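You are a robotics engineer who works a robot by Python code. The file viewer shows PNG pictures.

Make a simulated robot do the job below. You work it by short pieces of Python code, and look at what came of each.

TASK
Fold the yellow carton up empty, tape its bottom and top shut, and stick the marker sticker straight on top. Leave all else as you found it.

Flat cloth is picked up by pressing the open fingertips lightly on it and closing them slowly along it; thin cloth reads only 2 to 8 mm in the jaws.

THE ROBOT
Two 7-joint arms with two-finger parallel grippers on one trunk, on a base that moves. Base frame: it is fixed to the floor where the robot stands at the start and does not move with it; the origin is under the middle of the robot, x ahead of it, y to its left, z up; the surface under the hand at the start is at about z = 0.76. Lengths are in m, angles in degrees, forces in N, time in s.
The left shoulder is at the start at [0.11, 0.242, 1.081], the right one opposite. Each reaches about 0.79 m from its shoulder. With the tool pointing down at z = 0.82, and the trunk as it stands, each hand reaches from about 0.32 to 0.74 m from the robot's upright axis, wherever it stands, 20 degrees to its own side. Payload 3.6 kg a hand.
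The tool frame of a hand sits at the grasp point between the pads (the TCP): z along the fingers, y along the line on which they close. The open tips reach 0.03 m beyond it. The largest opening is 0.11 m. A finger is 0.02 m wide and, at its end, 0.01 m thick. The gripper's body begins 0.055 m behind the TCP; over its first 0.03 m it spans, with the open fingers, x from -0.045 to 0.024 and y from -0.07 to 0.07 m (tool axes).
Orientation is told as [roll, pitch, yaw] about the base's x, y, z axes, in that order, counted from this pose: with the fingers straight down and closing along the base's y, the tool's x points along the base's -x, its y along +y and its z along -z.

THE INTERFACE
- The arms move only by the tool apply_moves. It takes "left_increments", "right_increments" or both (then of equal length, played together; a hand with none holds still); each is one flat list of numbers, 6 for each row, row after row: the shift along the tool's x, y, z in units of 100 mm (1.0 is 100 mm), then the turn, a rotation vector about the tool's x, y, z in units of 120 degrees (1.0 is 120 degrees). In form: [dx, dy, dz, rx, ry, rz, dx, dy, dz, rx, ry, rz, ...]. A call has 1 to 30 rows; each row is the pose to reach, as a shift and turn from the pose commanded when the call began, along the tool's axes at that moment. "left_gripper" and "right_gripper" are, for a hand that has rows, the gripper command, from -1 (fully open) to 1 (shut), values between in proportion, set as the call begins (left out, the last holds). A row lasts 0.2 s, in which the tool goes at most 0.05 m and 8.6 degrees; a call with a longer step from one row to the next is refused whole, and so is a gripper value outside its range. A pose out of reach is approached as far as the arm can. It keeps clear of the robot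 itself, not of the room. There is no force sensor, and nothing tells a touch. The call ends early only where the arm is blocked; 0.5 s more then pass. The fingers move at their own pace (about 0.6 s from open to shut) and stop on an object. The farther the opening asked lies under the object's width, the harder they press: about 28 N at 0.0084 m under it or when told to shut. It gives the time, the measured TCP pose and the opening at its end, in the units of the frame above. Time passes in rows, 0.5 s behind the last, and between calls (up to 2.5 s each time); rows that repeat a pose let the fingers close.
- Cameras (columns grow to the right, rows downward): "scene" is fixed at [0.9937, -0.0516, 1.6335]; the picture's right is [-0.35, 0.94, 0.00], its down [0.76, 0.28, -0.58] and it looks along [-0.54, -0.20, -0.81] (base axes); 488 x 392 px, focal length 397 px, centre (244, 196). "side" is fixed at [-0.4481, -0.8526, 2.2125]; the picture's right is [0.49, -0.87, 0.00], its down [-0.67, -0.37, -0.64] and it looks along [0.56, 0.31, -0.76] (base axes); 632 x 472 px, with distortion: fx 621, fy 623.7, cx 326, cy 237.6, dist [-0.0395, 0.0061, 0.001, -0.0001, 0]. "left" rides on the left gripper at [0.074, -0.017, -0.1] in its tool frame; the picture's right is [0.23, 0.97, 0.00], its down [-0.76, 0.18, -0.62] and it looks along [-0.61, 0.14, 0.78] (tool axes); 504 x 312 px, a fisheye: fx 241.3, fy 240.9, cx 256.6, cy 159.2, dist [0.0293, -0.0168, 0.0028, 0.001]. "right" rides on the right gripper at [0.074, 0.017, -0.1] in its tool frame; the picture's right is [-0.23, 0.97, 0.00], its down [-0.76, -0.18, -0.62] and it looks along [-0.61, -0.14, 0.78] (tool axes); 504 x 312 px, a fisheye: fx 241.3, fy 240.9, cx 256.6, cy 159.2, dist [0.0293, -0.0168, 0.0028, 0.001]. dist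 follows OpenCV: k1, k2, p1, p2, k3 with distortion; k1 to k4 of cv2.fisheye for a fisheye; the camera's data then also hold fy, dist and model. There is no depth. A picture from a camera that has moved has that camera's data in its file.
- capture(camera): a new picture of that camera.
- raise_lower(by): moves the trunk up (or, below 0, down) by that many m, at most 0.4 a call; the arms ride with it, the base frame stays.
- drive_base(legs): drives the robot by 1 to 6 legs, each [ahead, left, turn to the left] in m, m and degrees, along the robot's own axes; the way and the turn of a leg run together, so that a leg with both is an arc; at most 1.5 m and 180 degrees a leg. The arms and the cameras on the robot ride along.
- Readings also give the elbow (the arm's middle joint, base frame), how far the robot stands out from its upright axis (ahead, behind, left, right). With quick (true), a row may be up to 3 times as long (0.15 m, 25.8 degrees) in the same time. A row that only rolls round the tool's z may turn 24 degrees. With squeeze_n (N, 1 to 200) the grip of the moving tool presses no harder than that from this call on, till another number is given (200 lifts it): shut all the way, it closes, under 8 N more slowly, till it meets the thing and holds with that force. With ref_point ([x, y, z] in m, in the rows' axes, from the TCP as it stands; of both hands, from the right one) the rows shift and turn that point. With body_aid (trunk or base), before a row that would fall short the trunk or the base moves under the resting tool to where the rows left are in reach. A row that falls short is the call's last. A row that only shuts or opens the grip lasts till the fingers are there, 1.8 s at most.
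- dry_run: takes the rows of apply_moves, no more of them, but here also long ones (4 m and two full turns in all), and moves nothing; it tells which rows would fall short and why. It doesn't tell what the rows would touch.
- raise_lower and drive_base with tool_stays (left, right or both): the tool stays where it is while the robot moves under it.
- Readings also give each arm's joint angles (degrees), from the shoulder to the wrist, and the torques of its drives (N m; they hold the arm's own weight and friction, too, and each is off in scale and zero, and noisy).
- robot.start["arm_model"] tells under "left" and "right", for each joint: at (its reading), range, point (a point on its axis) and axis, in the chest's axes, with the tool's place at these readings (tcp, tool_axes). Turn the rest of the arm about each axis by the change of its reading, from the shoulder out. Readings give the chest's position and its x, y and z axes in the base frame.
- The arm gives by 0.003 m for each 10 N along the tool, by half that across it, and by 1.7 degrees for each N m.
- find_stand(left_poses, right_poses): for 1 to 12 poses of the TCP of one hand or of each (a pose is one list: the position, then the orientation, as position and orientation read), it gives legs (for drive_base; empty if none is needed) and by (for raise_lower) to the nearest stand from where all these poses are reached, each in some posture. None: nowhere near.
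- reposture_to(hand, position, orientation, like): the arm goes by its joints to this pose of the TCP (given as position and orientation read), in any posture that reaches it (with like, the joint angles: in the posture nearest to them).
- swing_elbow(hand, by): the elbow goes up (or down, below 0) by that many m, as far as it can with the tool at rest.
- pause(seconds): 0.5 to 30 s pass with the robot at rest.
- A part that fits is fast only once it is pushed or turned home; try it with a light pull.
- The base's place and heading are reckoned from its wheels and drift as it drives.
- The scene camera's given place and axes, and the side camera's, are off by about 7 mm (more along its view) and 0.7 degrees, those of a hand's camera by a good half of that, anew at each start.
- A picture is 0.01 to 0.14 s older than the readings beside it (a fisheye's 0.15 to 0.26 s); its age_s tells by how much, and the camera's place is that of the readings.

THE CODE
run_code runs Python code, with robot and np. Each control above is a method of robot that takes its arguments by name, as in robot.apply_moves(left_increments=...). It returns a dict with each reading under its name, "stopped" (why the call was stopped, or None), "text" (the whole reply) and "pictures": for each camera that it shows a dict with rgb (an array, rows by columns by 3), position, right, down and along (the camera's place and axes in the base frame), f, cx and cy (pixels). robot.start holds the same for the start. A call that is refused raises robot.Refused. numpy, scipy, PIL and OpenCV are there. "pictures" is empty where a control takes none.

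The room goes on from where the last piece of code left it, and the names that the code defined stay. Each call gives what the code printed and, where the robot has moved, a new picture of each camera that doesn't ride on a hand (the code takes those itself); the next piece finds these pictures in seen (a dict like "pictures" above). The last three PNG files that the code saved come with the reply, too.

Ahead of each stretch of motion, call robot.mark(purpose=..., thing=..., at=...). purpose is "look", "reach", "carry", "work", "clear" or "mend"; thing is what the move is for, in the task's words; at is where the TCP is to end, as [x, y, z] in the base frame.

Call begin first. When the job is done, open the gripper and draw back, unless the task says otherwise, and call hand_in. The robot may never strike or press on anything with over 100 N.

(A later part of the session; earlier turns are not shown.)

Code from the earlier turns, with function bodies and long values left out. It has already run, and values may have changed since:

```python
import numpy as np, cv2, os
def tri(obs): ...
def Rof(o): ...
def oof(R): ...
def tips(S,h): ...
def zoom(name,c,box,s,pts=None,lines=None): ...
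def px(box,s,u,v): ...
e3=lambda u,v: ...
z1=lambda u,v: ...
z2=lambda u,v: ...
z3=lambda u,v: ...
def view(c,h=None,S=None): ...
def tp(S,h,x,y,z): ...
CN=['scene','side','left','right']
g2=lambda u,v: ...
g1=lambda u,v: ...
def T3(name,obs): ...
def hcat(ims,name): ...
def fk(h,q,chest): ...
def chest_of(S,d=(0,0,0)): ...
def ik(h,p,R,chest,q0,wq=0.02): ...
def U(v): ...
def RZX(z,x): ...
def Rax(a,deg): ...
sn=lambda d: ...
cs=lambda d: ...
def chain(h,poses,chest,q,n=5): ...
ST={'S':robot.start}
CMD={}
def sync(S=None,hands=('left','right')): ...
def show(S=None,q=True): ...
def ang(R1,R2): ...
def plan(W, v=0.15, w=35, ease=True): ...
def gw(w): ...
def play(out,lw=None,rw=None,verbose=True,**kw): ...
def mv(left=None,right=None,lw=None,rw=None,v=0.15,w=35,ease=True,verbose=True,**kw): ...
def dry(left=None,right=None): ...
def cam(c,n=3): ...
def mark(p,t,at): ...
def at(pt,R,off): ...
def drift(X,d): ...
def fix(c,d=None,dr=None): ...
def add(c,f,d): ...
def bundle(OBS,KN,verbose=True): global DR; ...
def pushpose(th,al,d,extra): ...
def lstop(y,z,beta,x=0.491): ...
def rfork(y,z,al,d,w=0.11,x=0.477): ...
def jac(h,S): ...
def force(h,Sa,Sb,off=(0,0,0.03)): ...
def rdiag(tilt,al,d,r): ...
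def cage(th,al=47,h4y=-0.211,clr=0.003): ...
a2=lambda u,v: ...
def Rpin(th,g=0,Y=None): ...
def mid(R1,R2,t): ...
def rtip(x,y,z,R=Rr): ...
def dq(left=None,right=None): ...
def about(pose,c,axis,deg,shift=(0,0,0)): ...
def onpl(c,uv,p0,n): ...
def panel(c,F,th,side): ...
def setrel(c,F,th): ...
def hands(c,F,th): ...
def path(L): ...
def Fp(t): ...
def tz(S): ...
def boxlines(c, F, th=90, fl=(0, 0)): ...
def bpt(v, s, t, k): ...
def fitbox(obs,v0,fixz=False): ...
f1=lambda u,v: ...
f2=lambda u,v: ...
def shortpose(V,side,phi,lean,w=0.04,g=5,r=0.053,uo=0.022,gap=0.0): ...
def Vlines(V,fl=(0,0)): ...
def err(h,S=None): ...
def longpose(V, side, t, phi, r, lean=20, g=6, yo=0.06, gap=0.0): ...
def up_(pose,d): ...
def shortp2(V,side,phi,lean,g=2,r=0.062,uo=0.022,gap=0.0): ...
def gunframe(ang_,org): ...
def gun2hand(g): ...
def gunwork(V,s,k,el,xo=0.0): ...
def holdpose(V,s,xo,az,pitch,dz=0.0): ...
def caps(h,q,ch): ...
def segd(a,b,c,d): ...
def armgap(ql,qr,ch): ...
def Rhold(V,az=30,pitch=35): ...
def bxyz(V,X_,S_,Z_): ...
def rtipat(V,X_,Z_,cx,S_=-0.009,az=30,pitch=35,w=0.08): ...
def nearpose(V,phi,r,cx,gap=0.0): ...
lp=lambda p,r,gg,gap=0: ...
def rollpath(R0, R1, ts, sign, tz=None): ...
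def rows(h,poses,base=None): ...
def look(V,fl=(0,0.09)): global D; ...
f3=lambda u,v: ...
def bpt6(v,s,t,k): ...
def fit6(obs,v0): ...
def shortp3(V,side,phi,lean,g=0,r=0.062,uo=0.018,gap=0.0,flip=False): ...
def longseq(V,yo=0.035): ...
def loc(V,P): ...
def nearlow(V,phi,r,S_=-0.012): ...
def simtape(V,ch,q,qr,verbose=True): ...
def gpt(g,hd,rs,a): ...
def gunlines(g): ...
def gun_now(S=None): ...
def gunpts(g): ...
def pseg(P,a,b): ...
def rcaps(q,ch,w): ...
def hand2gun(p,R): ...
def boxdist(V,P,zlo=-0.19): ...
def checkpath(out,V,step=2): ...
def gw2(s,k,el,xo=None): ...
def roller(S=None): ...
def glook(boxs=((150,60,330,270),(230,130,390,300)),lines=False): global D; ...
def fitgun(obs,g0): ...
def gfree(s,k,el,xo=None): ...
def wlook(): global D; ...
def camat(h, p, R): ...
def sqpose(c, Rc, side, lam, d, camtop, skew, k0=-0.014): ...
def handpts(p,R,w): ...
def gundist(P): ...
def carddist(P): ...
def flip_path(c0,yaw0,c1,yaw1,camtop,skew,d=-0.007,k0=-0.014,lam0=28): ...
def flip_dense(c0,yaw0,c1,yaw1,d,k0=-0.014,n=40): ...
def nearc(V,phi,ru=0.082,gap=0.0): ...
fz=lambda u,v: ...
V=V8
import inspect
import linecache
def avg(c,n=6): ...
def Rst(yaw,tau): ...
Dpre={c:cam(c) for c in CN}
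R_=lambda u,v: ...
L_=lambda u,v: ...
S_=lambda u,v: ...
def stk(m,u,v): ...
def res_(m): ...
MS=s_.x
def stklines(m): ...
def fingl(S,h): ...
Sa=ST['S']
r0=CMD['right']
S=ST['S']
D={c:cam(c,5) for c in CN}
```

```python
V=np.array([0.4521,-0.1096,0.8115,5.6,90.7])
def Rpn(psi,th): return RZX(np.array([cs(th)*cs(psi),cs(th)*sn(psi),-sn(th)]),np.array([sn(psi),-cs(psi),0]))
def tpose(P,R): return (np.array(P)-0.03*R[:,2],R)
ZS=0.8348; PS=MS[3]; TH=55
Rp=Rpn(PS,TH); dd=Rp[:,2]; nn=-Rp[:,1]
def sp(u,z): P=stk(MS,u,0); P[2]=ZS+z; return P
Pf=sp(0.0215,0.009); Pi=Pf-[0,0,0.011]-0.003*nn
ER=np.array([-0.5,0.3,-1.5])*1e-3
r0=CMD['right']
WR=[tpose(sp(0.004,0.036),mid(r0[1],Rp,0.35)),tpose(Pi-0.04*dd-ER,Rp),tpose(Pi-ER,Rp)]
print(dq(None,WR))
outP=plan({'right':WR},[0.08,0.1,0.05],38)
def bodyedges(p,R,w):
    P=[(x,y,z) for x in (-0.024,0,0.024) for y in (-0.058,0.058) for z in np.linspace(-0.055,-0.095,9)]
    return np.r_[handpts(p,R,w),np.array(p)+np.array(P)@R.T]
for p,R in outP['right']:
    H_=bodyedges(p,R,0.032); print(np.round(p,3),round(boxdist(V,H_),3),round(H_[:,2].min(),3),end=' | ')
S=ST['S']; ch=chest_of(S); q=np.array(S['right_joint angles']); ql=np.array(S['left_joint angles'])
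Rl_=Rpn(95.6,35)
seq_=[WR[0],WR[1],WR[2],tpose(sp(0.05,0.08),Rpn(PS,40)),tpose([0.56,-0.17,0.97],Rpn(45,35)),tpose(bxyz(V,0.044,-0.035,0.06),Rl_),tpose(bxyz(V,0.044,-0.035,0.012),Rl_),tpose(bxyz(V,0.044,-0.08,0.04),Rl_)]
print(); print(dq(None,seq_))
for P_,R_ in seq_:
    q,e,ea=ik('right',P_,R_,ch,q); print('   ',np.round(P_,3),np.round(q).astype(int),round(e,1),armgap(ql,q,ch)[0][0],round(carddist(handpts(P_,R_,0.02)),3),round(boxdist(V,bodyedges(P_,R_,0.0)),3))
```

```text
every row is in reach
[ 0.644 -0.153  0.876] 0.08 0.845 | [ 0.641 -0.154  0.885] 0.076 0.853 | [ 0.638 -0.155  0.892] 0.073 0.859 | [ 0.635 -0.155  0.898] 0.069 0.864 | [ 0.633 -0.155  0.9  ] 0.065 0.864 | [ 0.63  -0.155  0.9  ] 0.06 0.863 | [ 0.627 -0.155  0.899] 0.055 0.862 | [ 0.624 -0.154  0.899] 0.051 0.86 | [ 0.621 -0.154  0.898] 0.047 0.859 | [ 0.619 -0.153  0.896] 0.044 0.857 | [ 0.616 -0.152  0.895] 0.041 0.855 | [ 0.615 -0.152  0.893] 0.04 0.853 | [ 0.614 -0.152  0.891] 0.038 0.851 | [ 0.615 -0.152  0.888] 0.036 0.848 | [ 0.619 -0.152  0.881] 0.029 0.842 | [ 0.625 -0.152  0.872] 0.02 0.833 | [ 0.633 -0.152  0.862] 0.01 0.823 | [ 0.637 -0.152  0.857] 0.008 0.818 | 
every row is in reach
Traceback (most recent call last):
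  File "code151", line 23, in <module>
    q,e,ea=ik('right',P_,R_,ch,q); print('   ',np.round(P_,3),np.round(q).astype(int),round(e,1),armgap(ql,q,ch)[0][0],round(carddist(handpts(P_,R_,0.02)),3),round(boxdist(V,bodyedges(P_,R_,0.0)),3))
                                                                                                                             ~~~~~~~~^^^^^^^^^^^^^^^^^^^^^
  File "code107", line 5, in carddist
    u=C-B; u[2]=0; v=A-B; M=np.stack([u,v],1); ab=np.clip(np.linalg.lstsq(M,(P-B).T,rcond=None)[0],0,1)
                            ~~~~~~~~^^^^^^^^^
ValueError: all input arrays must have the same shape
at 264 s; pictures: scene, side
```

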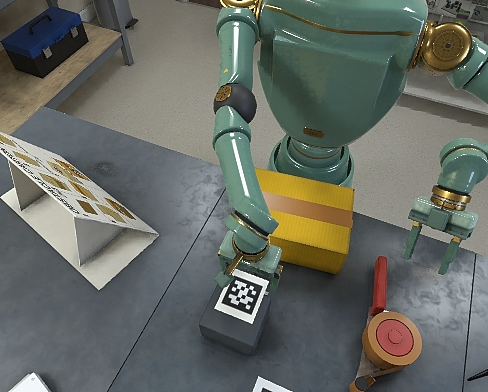

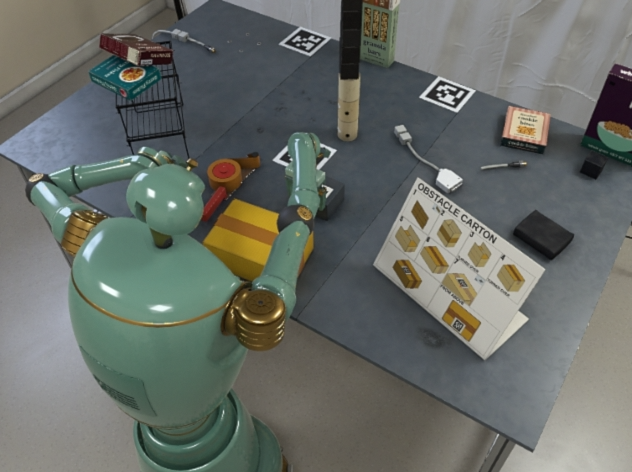

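```python
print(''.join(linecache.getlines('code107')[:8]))
def carddist(P):
    B_=np.array([0.584,-0.418,0.759]); A_=np.array([0.72,-0.465,1.02]); u_=np.array([-0.18,-0.31,0.0])
    M_=np.stack([u_,A_-B_],1); ab=np.clip(np.linalg.lstsq(M_,(P-B_).T,rcond=None)[0],0,1)
    return np.linalg.norm(P-(B_+(M_@ab).T),axis=1).min()
q=np.array(S['right_joint angles'])
for P_,R_ in seq_:
    q,e,ea=ik('right',P_,R_,ch,q); print('   ',np.round(P_,3),np.round(q).astype(int),round(e,1),armgap(ql,q,ch)[0][0],round(carddist(handpts(P_,R_,0.02)),3),round(boxdist(V,bodyedges(P_,R_,0.0)),3))
```

```text
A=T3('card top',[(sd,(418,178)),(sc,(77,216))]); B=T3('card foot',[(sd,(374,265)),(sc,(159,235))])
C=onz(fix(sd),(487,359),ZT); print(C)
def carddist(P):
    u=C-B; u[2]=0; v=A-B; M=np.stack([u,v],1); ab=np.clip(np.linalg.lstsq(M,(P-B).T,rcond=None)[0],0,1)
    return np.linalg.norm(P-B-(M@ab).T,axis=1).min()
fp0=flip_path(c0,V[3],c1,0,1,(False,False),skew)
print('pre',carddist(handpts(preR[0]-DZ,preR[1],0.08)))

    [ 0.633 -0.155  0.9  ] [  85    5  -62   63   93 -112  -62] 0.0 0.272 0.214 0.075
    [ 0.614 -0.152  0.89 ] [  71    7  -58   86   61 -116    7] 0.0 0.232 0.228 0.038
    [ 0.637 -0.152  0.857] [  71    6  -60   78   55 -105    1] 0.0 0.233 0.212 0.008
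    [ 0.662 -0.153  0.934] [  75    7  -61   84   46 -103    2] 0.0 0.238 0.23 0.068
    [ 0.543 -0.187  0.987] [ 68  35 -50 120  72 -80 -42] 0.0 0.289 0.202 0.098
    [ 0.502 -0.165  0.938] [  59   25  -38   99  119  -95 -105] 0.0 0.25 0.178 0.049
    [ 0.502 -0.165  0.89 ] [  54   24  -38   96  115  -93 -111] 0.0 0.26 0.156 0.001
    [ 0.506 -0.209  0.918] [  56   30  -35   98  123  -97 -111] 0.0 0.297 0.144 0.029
at 264 s; pictures: none, as the robot has not moved
```

```python
mark('mend','marker sticker',WR[-1][0])
play(outP,rw=0.032)
D={c:cam(c,4) for c in CN}; S=ST['S']
print('tip centre',np.round(tp(S,'right',0,0,0.03),4),'wanted',np.round(Pi,4))
zoom('z1.png',fix(D['right']),(60,0,440,240),3.4,None,stklines(MS)+fingl(S,'right'))
zoom('z2.png',fix(D['left']),(0,120,150,220),8,None,stklines(MS)+fingl(S,'right'))
zoom('z3.png',fix(D['scene']),(195,215,305,335),8)
```

```text
t 267.6 stopped: None
  left [0.4986 0.183  0.9174] [19.9, -35.7, -31.6] w 0.0601 err mm [-1.5  0.3 -3.4] deg [0.1 0.3 0.1]
     q [53.9, 69.9, -44.9, 130.6, 70.7, -88.3, 55.9] tau [8.23, 7.06, 6.54, 1.64, -0.45, 0.08, 0.04] elbow [0.1816, 0.3909, 1.0285]
  right [ 0.635  -0.1505  0.8551] [-34.8, 0.1, 88.4] w 0.0321 err mm [-2.   1.9 -2.1] deg [-0.1  0.2  0. ]
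     q [75.4, 7.7, -67.9, 77.9, 59.6, -101.6, 4.4] tau [16.22, -2.27, 5.91, 2.7, -0.49, -0.05, 0.02] elbow [0.3733, -0.3905, 0.9773]
tip centre [ 0.6521 -0.151   0.8305] wanted [ 0.6537 -0.1526  0.8311]
at 268 s; pictures: scene, side, z1.png, z2.png, z3.png
```

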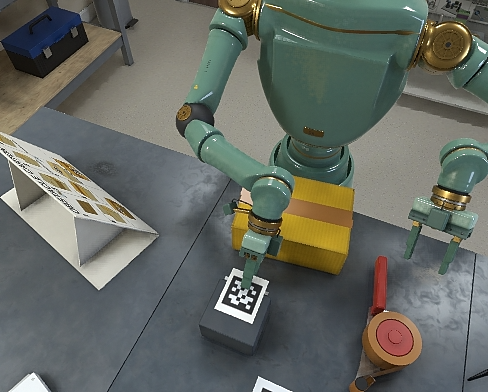

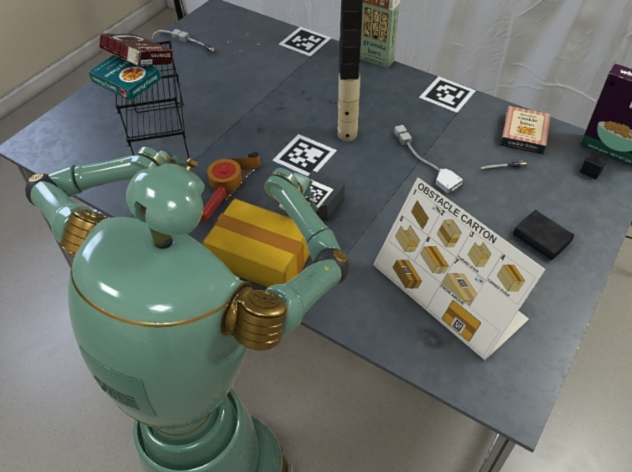

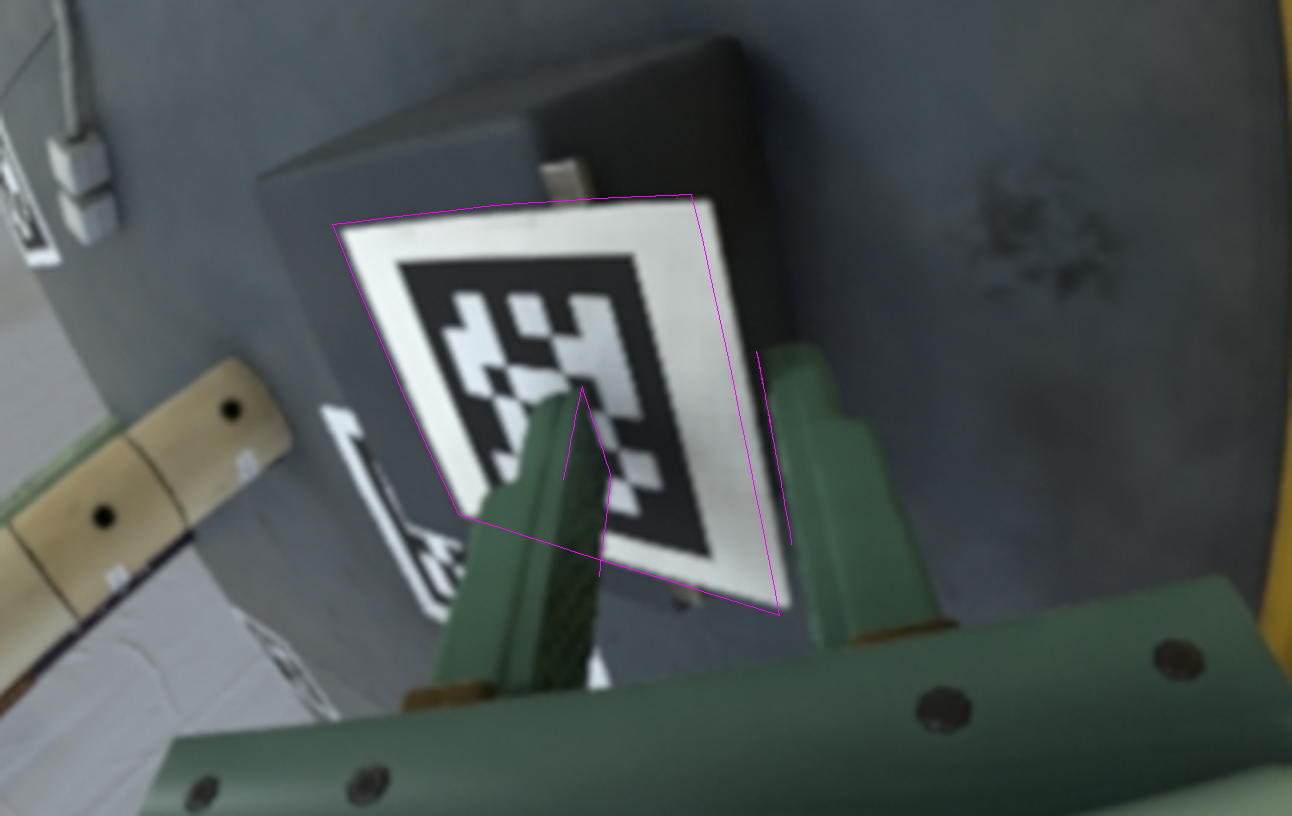

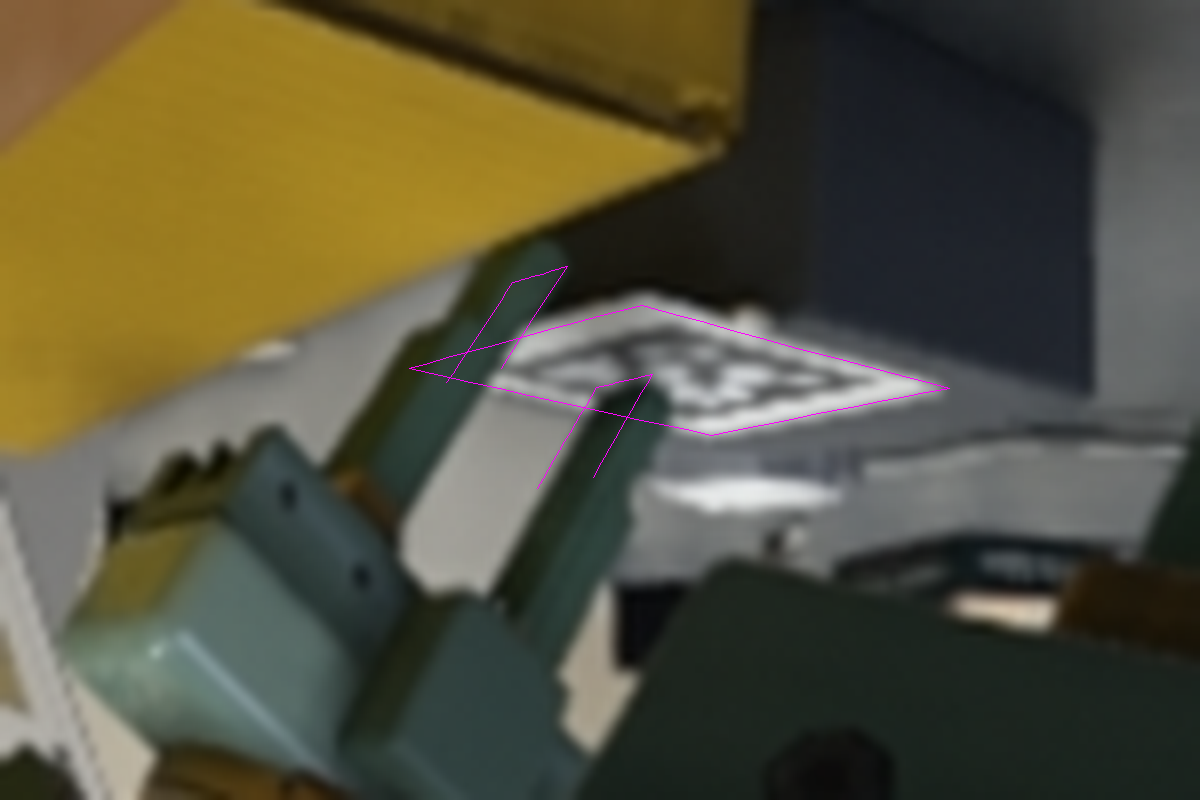

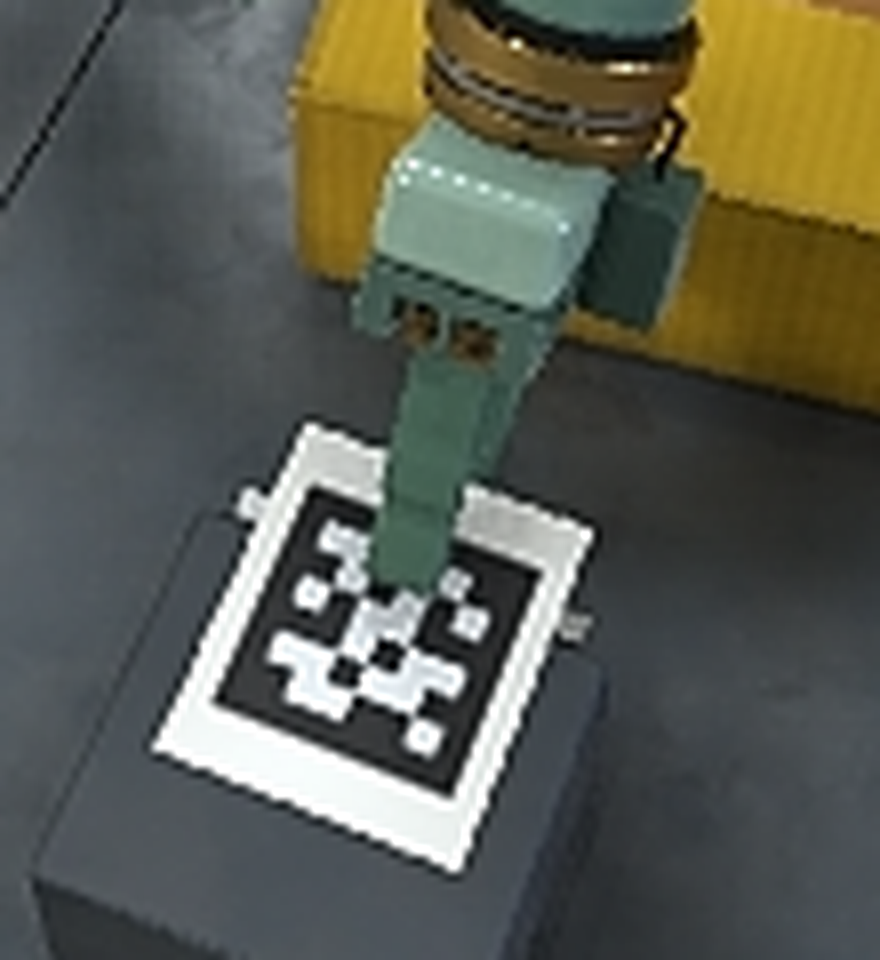

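```python
ER=np.array([-1.8,1.5,-2.0])*1e-3
Pf=sp(0.0205,0.0085)
mark('reach','marker sticker',tpose(Pf,Rp)[0])
mv(None,[tpose(Pf-ER,Rp)],v=0.03)
def slook(n=4):
    global D
    D={c:cam(c,n) for c in CN}; S=ST['S']
    print('tip centre',np.round(tp(S,'right',0,0,0.03),4))
    zoom('z1.png',fix(D['right']),(60,0,440,240),3.4,None,stklines(MS)+fingl(S,'right'))
    zoom('z2.png',fix(D['left']),(0,120,150,220),8,None,stklines(MS))
    zoom('z3.png',fix(D['scene']),(195,215,305,335),8)
slook()
```

```text
t 268.6 stopped: None
  left [0.4986 0.183  0.9173] [19.9, -35.6, -31.6] w 0.0601 err mm [-1.5  0.3 -3.5] deg [0.1 0.4 0.1]
     q [53.9, 69.9, -44.9, 130.6, 70.7, -88.3, 55.9] tau [8.49, 7.09, 6.37, 1.32, -0.42, 0.07, 0.07] elbow [0.1816, 0.3909, 1.0285]
  right [ 0.6394 -0.1517  0.8681] [-34.8, 0.1, 88.4] w 0.0317 err mm [-0.3  1.9 -1.8] deg [-0.1  0.2  0. ]
     q [76.5, 7.6, -66.9, 77.8, 61.0, -102.9, 4.1] tau [17.0, -2.06, 6.17, 2.54, -0.47, -0.02, -0.03] elbow [0.3744, -0.3902, 0.9804]
tip centre [ 0.6565 -0.1522  0.8435]
at 269 s; pictures: scene, side, z1.png, z2.png, z3.png
```

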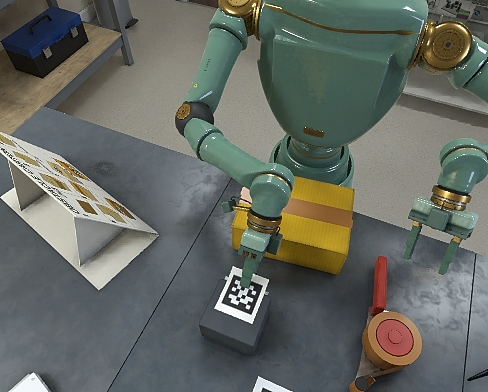

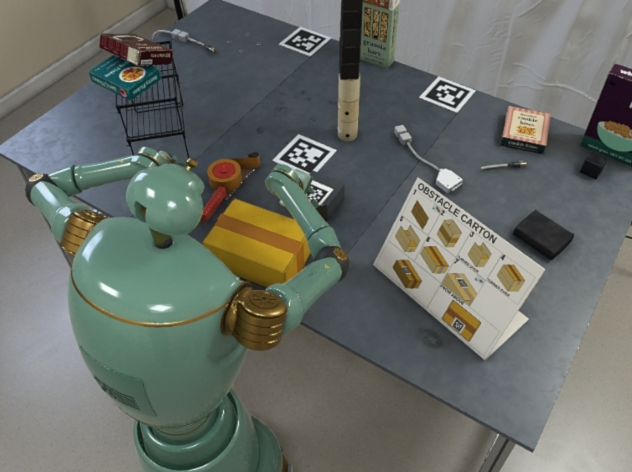

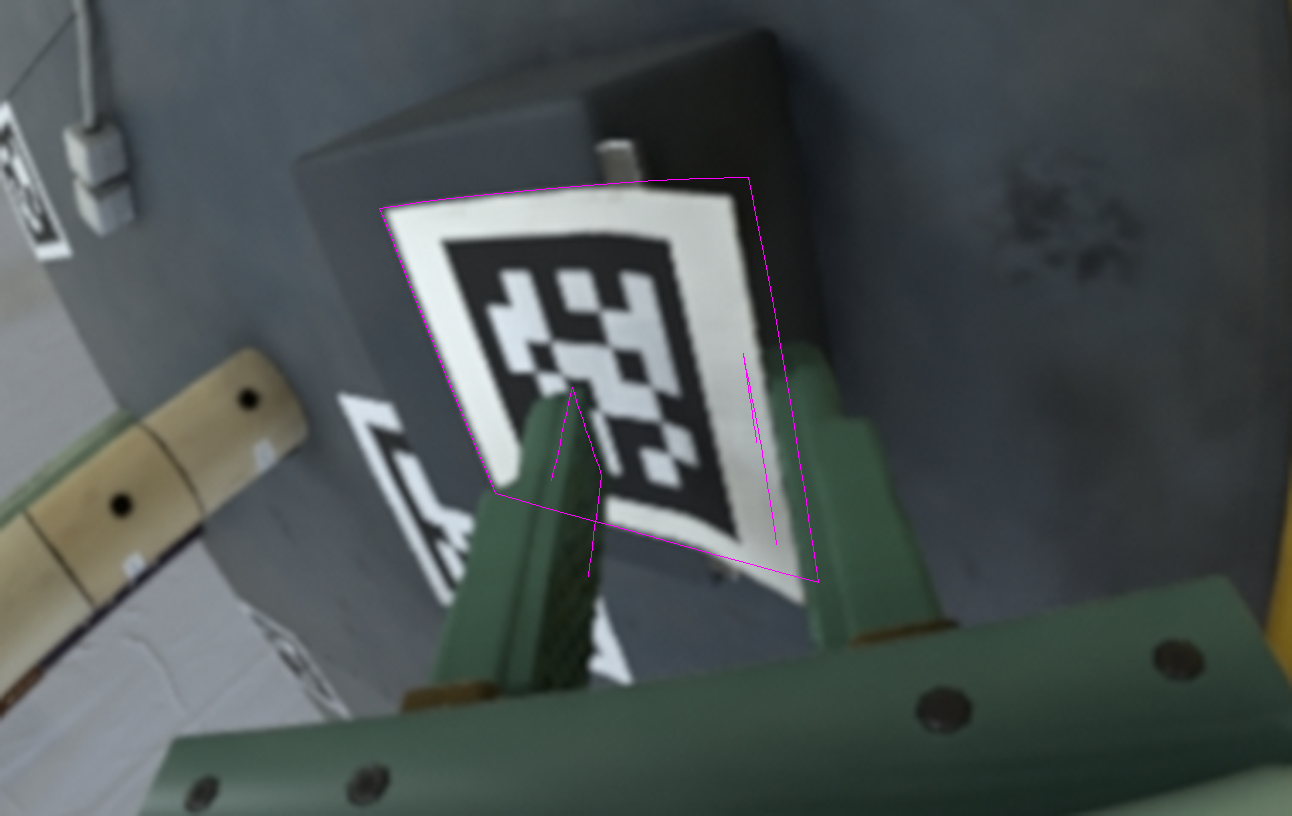

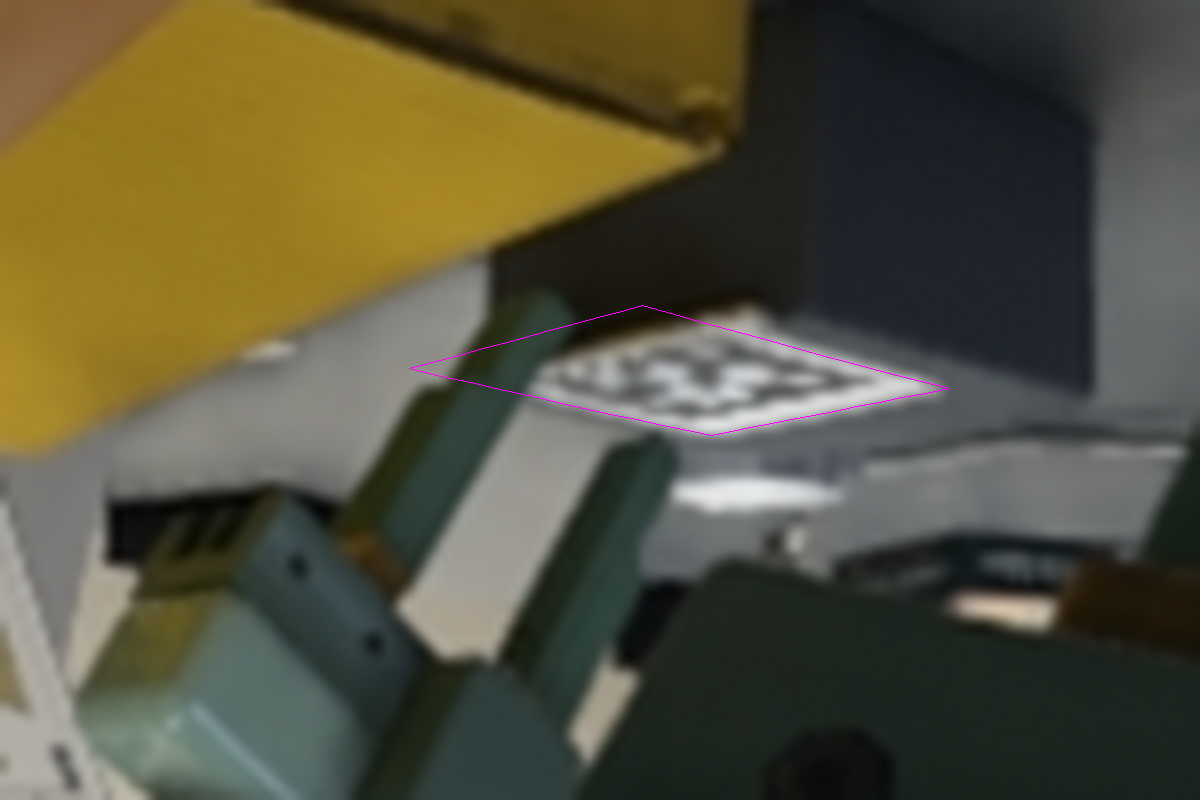

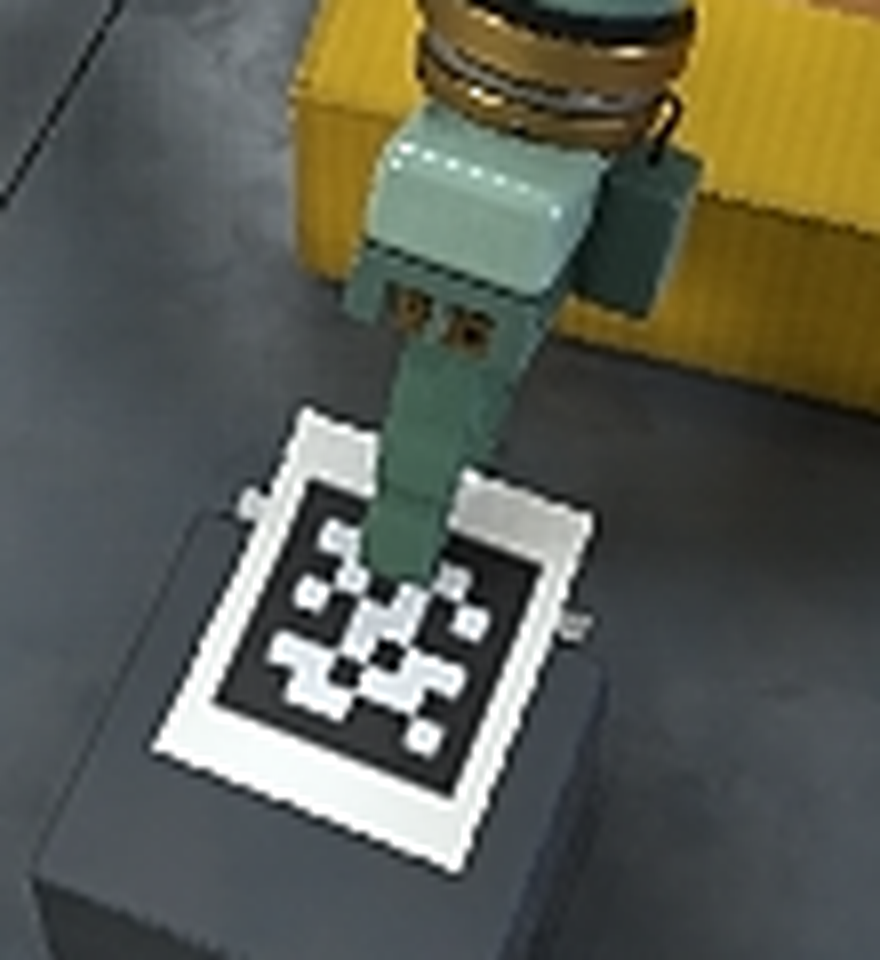

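```python
play({'right':[CMD['right']]},rw=0.0,squeeze_n=20)
slook()
```

```text
t 270.0 stopped: None
  left [0.4989 0.1831 0.9171] [19.9, -35.6, -31.6] w 0.0601 err mm [-1.2  0.4 -3.7] deg [0.1 0.4 0.1]
     q [53.9, 69.9, -44.9, 130.6, 70.7, -88.2, 55.9] tau [8.12, 6.76, 6.63, 1.44, -0.41, 0.03, 0.07] elbow [0.1816, 0.3909, 1.0285]
  right [ 0.6418 -0.1517  0.8715] [-35.8, -0.1, 88.2] w 0.0024 err mm [2.1 1.9 1.6] deg [ 0.1 -0.8 -0.2]
     q [76.6, 7.8, -66.8, 78.0, 60.3, -102.5, 4.1] tau [9.27, -2.62, 2.24, 2.86, 2.0, 0.25, 0.14] elbow [0.3761, -0.3905, 0.9853]
tip centre [ 0.6593 -0.1522  0.8472]
at 270 s; pictures: scene, side, z1.png, z2.png, z3.png
```

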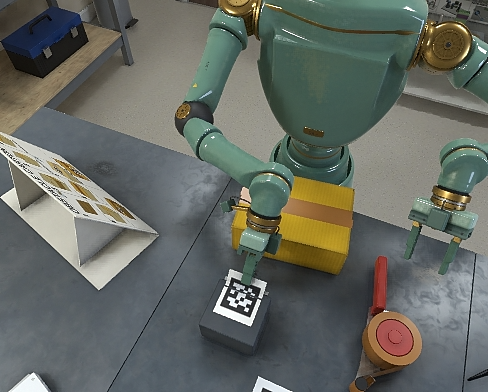

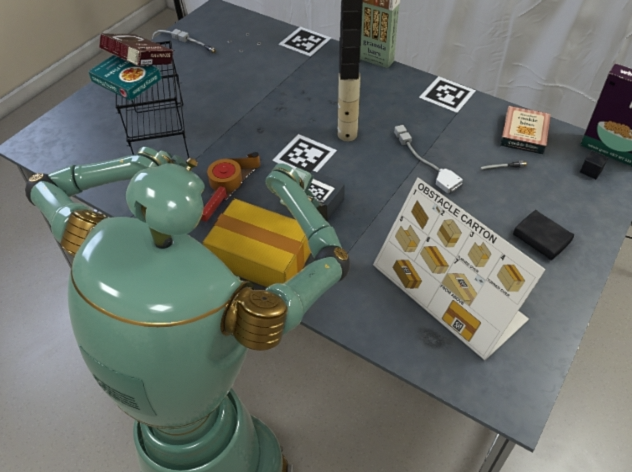

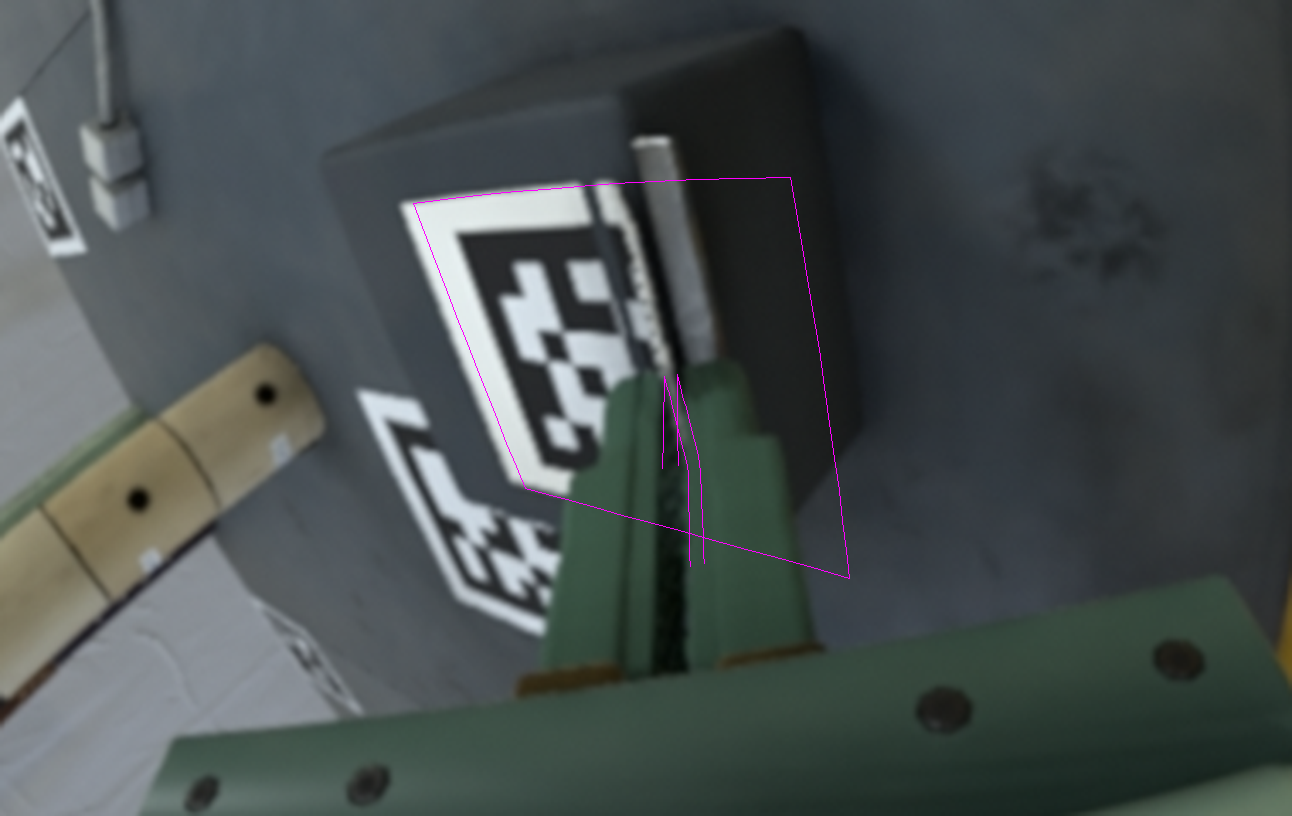

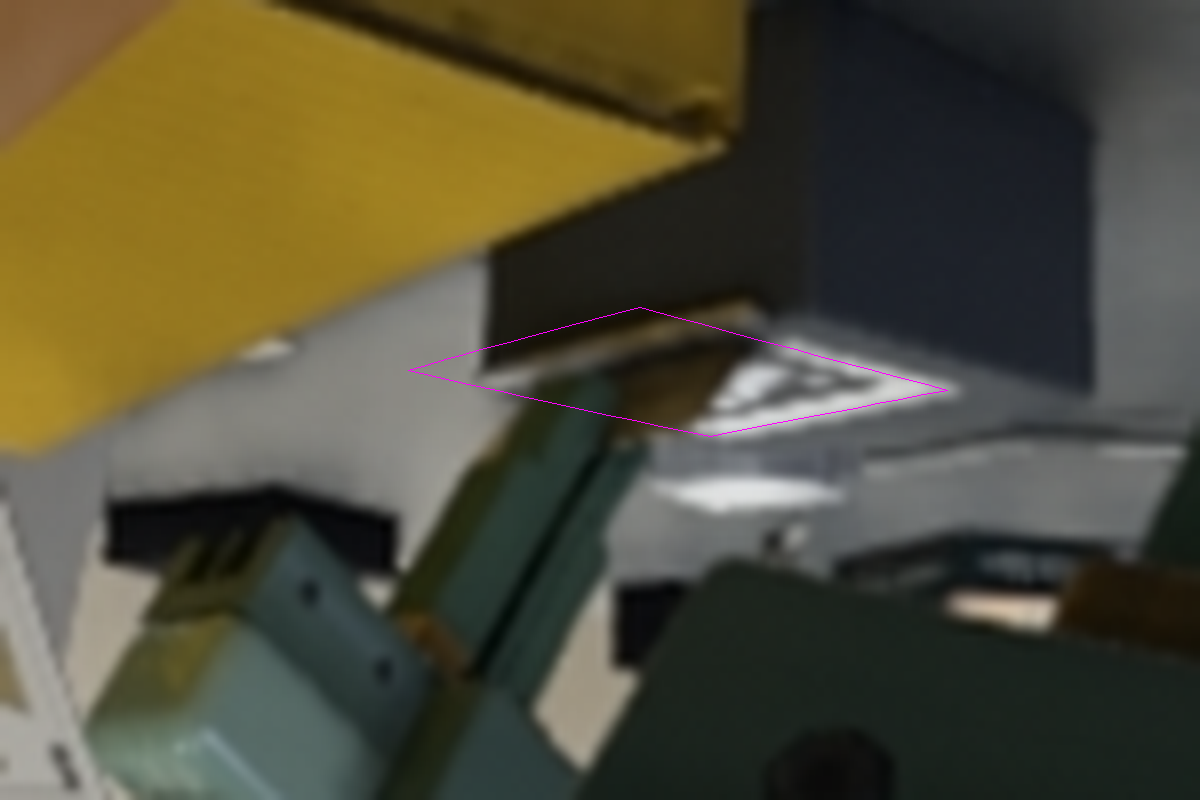

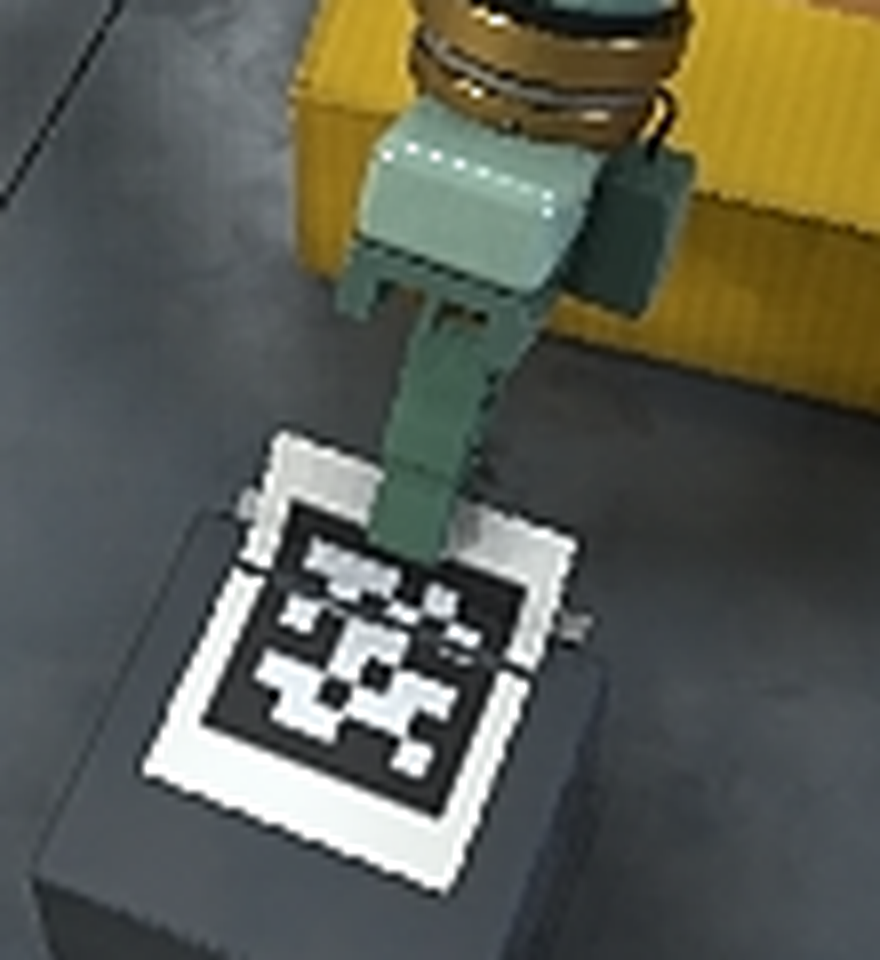

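```python
Sa=ST['S']
W_=[tpose(sp(0.024,0.022)-ER,Rpn(PS,50)),tpose(sp(0.026,0.045)-ER,Rpn(PS,38))]
mark('work','marker sticker',W_[-1][0])
mv(None,W_,v=[0.035,0.05],w=25)
slook()
```

```text
t 271.5 stopped: None
  left [0.4985 0.1831 0.9174] [20.0, -35.6, -31.5] w 0.0601 err mm [-1.6  0.4 -3.4] deg [0.2 0.3 0.3]
     q [53.9, 69.9, -44.9, 130.6, 70.8, -88.2, 55.9] tau [8.37, 6.65, 6.49, 1.65, -0.43, 0.05, 0.08] elbow [0.1816, 0.3909, 1.0285]
  right [ 0.6379 -0.1519  0.8987] [-51.7, -0.1, 88.3] w 0.0 err mm [-0.9  1.7 -1.6] deg [ 0.1  0.3 -0.1]
     q [75.0, 11.4, -70.8, 89.1, 44.3, -100.6, 11.2] tau [15.79, -1.42, 6.36, 2.59, -0.72, -0.2, 0.02] elbow [0.3709, -0.4079, 0.9748]
tip centre [ 0.6614 -0.1526  0.8801]
at 272 s; pictures: scene, side, z1.png, z2.png, z3.png
```

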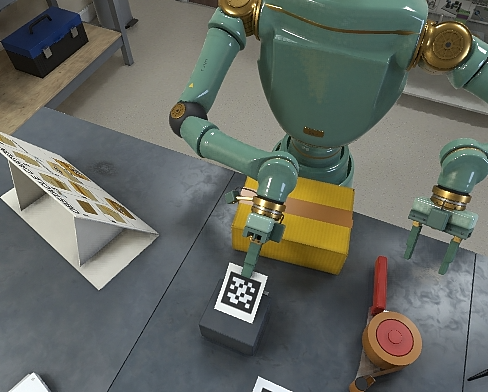

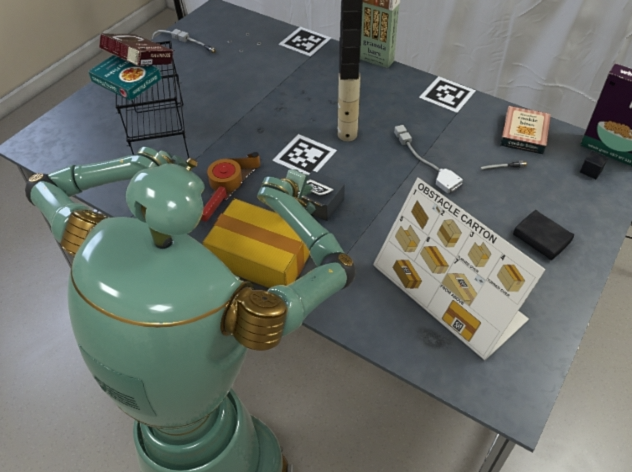

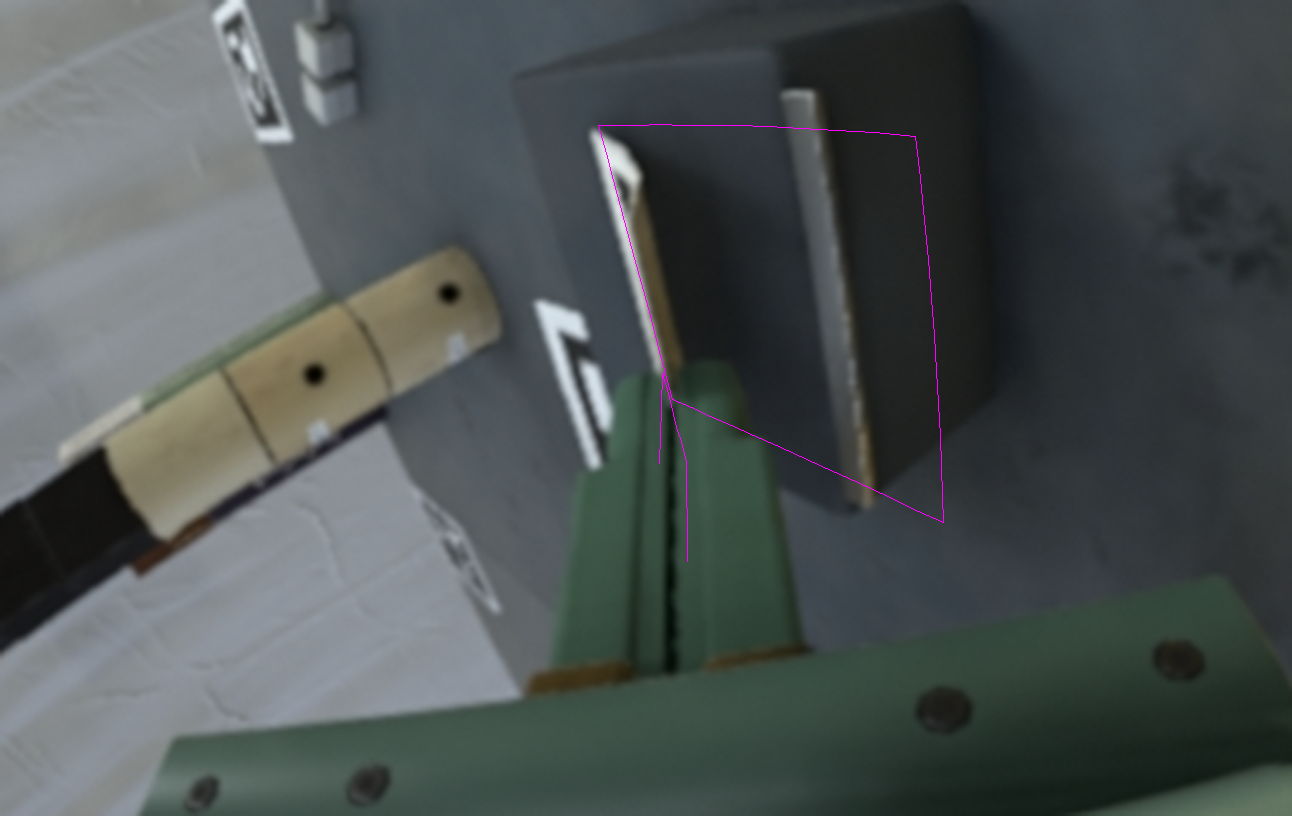

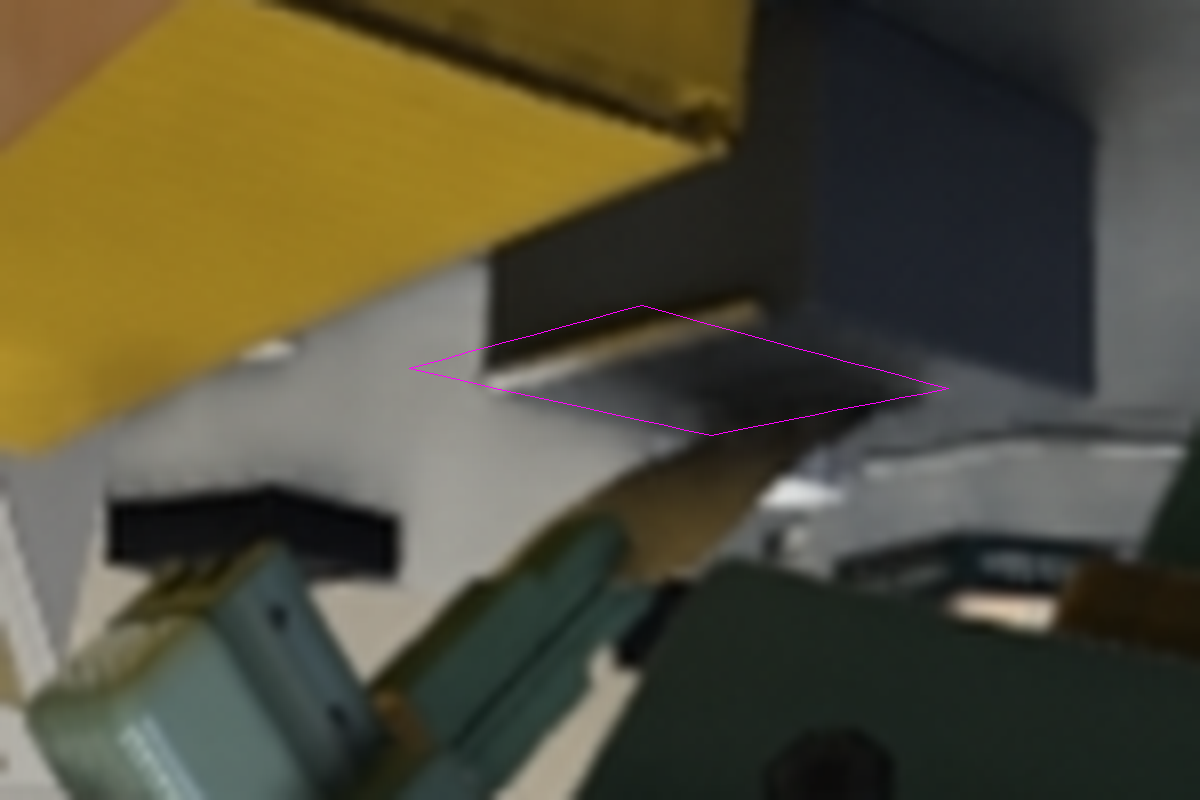

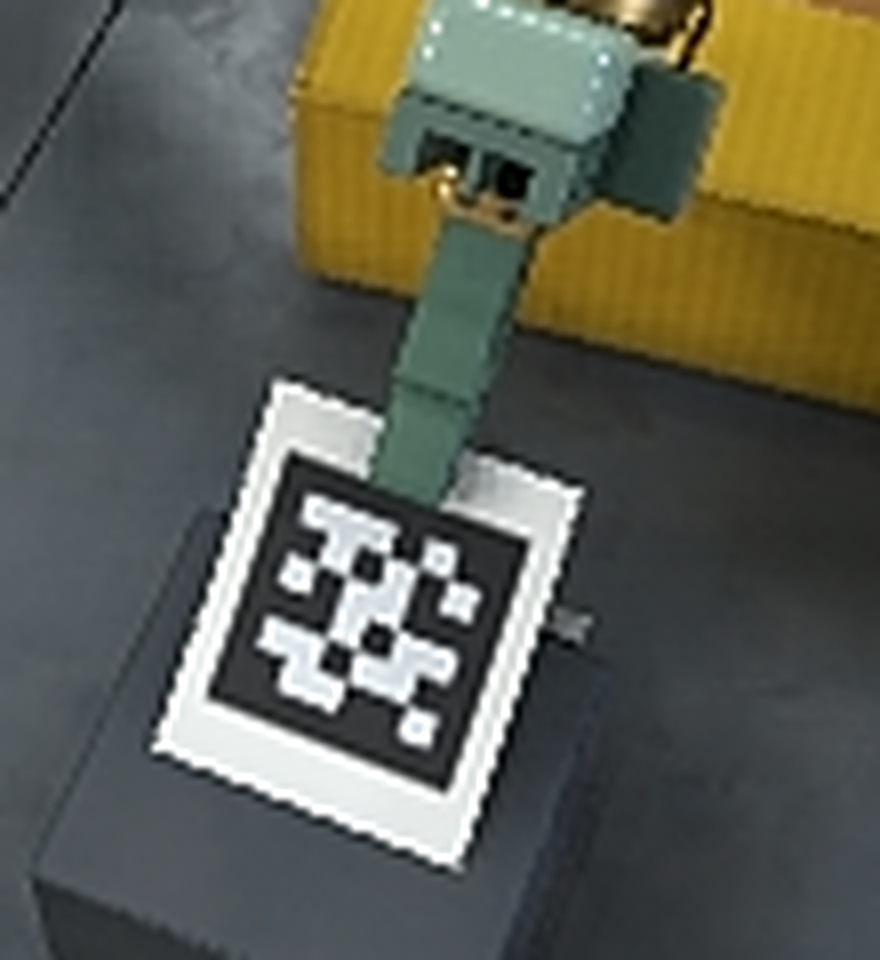

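```python
ZTOP=0.002   # flap's face over the fitted top
XS=0.0445; THL=28
Rl_=Rpn(V[3]+90,THL)
def Rlp(th):
    e_=Rax([0,0,1],V[3])[:,1]
    return RZX(-e_*cs(th)+np.array([0,0,-sn(th)]),e_*sn(th)+np.array([0,0,-cs(th)]))
RLp=Rlp(70)
EL=np.array([-1.0,0.8,-2.5])*1e-3
hov=bxyz(V,XS,-0.024,ZTOP+0.084*sn(THL)+0.016)
l0=CMD['left']
lh=tpose(bxyz(V,XS,0.075,0.04)-EL,RLp)
WR=[tpose(sp(0.018,0.095),Rpn(PS+8,31)),tpose([0.56,-0.155,0.945],Rpn(55,THL)),tpose(hov-ER,Rl_)]
WL=[(l0[0]+[0,-0.01,0.008],mid(l0[1],RLp,0.12)),(0.45*l0[0]+0.55*lh[0]+[0,0,0.012],mid(l0[1],RLp,0.6)),lh]
print(ang(l0[1],RLp)); print(dq(WL,WR))
outC=plan({'left':WL,'right':WR},[0.1,0.16,0.12],36)
def labpts(p,R): return np.array([p+R@np.array([x,0.004*(z>0.1),z]) for x in (-0.0425,0.0425) for z in (0.014,0.114)])
S=ST['S']; ch=chest_of(S); q=np.array(S['right_joint angles']); ql=np.array(S['left_joint angles'])
for (p,R),(pl_,Rl2) in zip(outC['right'],outC['left']):
    q,e,ea=ik('right',p,R,ch,q); ql,e2,ea=ik('left',pl_,Rl2,ch,ql)
    print(np.round(p,3),'label z',round(labpts(p,R)[:,2].min(),3),'box',round(boxdist(V,bodyedges(p,R,0)),3),round(boxdist(V,bodyedges(pl_,Rl2,0.05)),3),'card',round(carddist(handpts(p,R,0)),2),'gap',armgap(ql,q,ch)[0][0],np.round(ql).astype(int),round(e2,1))
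print(dq([lh,tpose(bxyz(V,XS,0.04,0),RLp),tpose(bxyz(V,XS,-0.045,0),RLp)],[WR[-1],tpose(bxyz(V,XS,-0.028,0.024),Rl_),tpose(bxyz(V,XS,-0.11,0.01),Rl_)]))
```

```text
66.1085330557567
every row is in reach
[ 0.637 -0.154  0.912] label z 0.841 box 0.035 0.12 card 0.23 gap 0.229 [ 55  70 -44 130  73 -88  53] 0.0
[ 0.632 -0.155  0.935] label z 0.868 box 0.053 0.117 card 0.23 gap 0.238 [ 56  70 -44 130  76 -87  49] 0.0
[ 0.626 -0.156  0.946] label z 0.884 box 0.06 0.112 card 0.22 gap 0.244 [ 57  69 -44 129  79 -88  45] 0.0
[ 0.617 -0.158  0.95 ] label z 0.888 box 0.063 0.105 card 0.21 gap 0.254 [ 59  68 -44 128  84 -89  41] 0.0
[ 0.606 -0.161  0.953] label z 0.892 box 0.066 0.094 card 0.2 gap 0.259 [ 61  66 -45 127  88 -91  38] 0.0
[ 0.592 -0.166  0.955] label z 0.895 box 0.068 0.082 card 0.2 gap 0.261 [ 63  64 -46 126  91 -93  35] 0.0
[ 0.578 -0.17   0.957] label z 0.898 box 0.069 0.07 card 0.19 gap 0.248 [ 65  61 -47 125  95 -96  33] 0.0
[ 0.565 -0.174  0.958] label z 0.9 box 0.07 0.059 card 0.18 gap 0.229 [ 67  58 -48 124  98 -99  32] 0.0
[ 0.552 -0.176  0.959] label z 0.901 box 0.07 0.051 card 0.18 gap 0.209 [  69   55  -50  122  102 -101   30] 0.0
[ 0.543 -0.177  0.959] label z 0.902 box 0.07 0.046 card 0.18 gap 0.191 [  71   53  -51  121  105 -103   28] 0.0
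[ 0.534 -0.176  0.958] label z 0.901 box 0.068 0.041 card 0.17 gap 0.171 [  73   50  -52  119  108 -105   26] 0.0
[ 0.526 -0.173  0.955] label z 0.898 box 0.065 0.039 card 0.17 gap 0.151 [  74   47  -54  117  111 -107   24] 0.0
[ 0.519 -0.17   0.95 ] label z 0.893 box 0.061 0.039 card 0.17 gap 0.129 [  76   44  -55  114  113 -109   22] 0.0
[ 0.512 -0.166  0.945] label z 0.887 box 0.055 0.038 card 0.17 gap 0.107 [  77   41  -56  112  116 -110   20] 0.0
[ 0.506 -0.16   0.938] label z 0.881 box 0.049 0.037 card 0.17 gap 0.084 [  78   38  -58  109  119 -112   18] 0.0
[ 0.503 -0.157  0.935] label z 0.877 box 0.045 0.036 card 0.16 gap 0.073 [  79   36  -58  108  120 -113   17] 0.0
every row is in reach
at 272 s; pictures: scene, side
```

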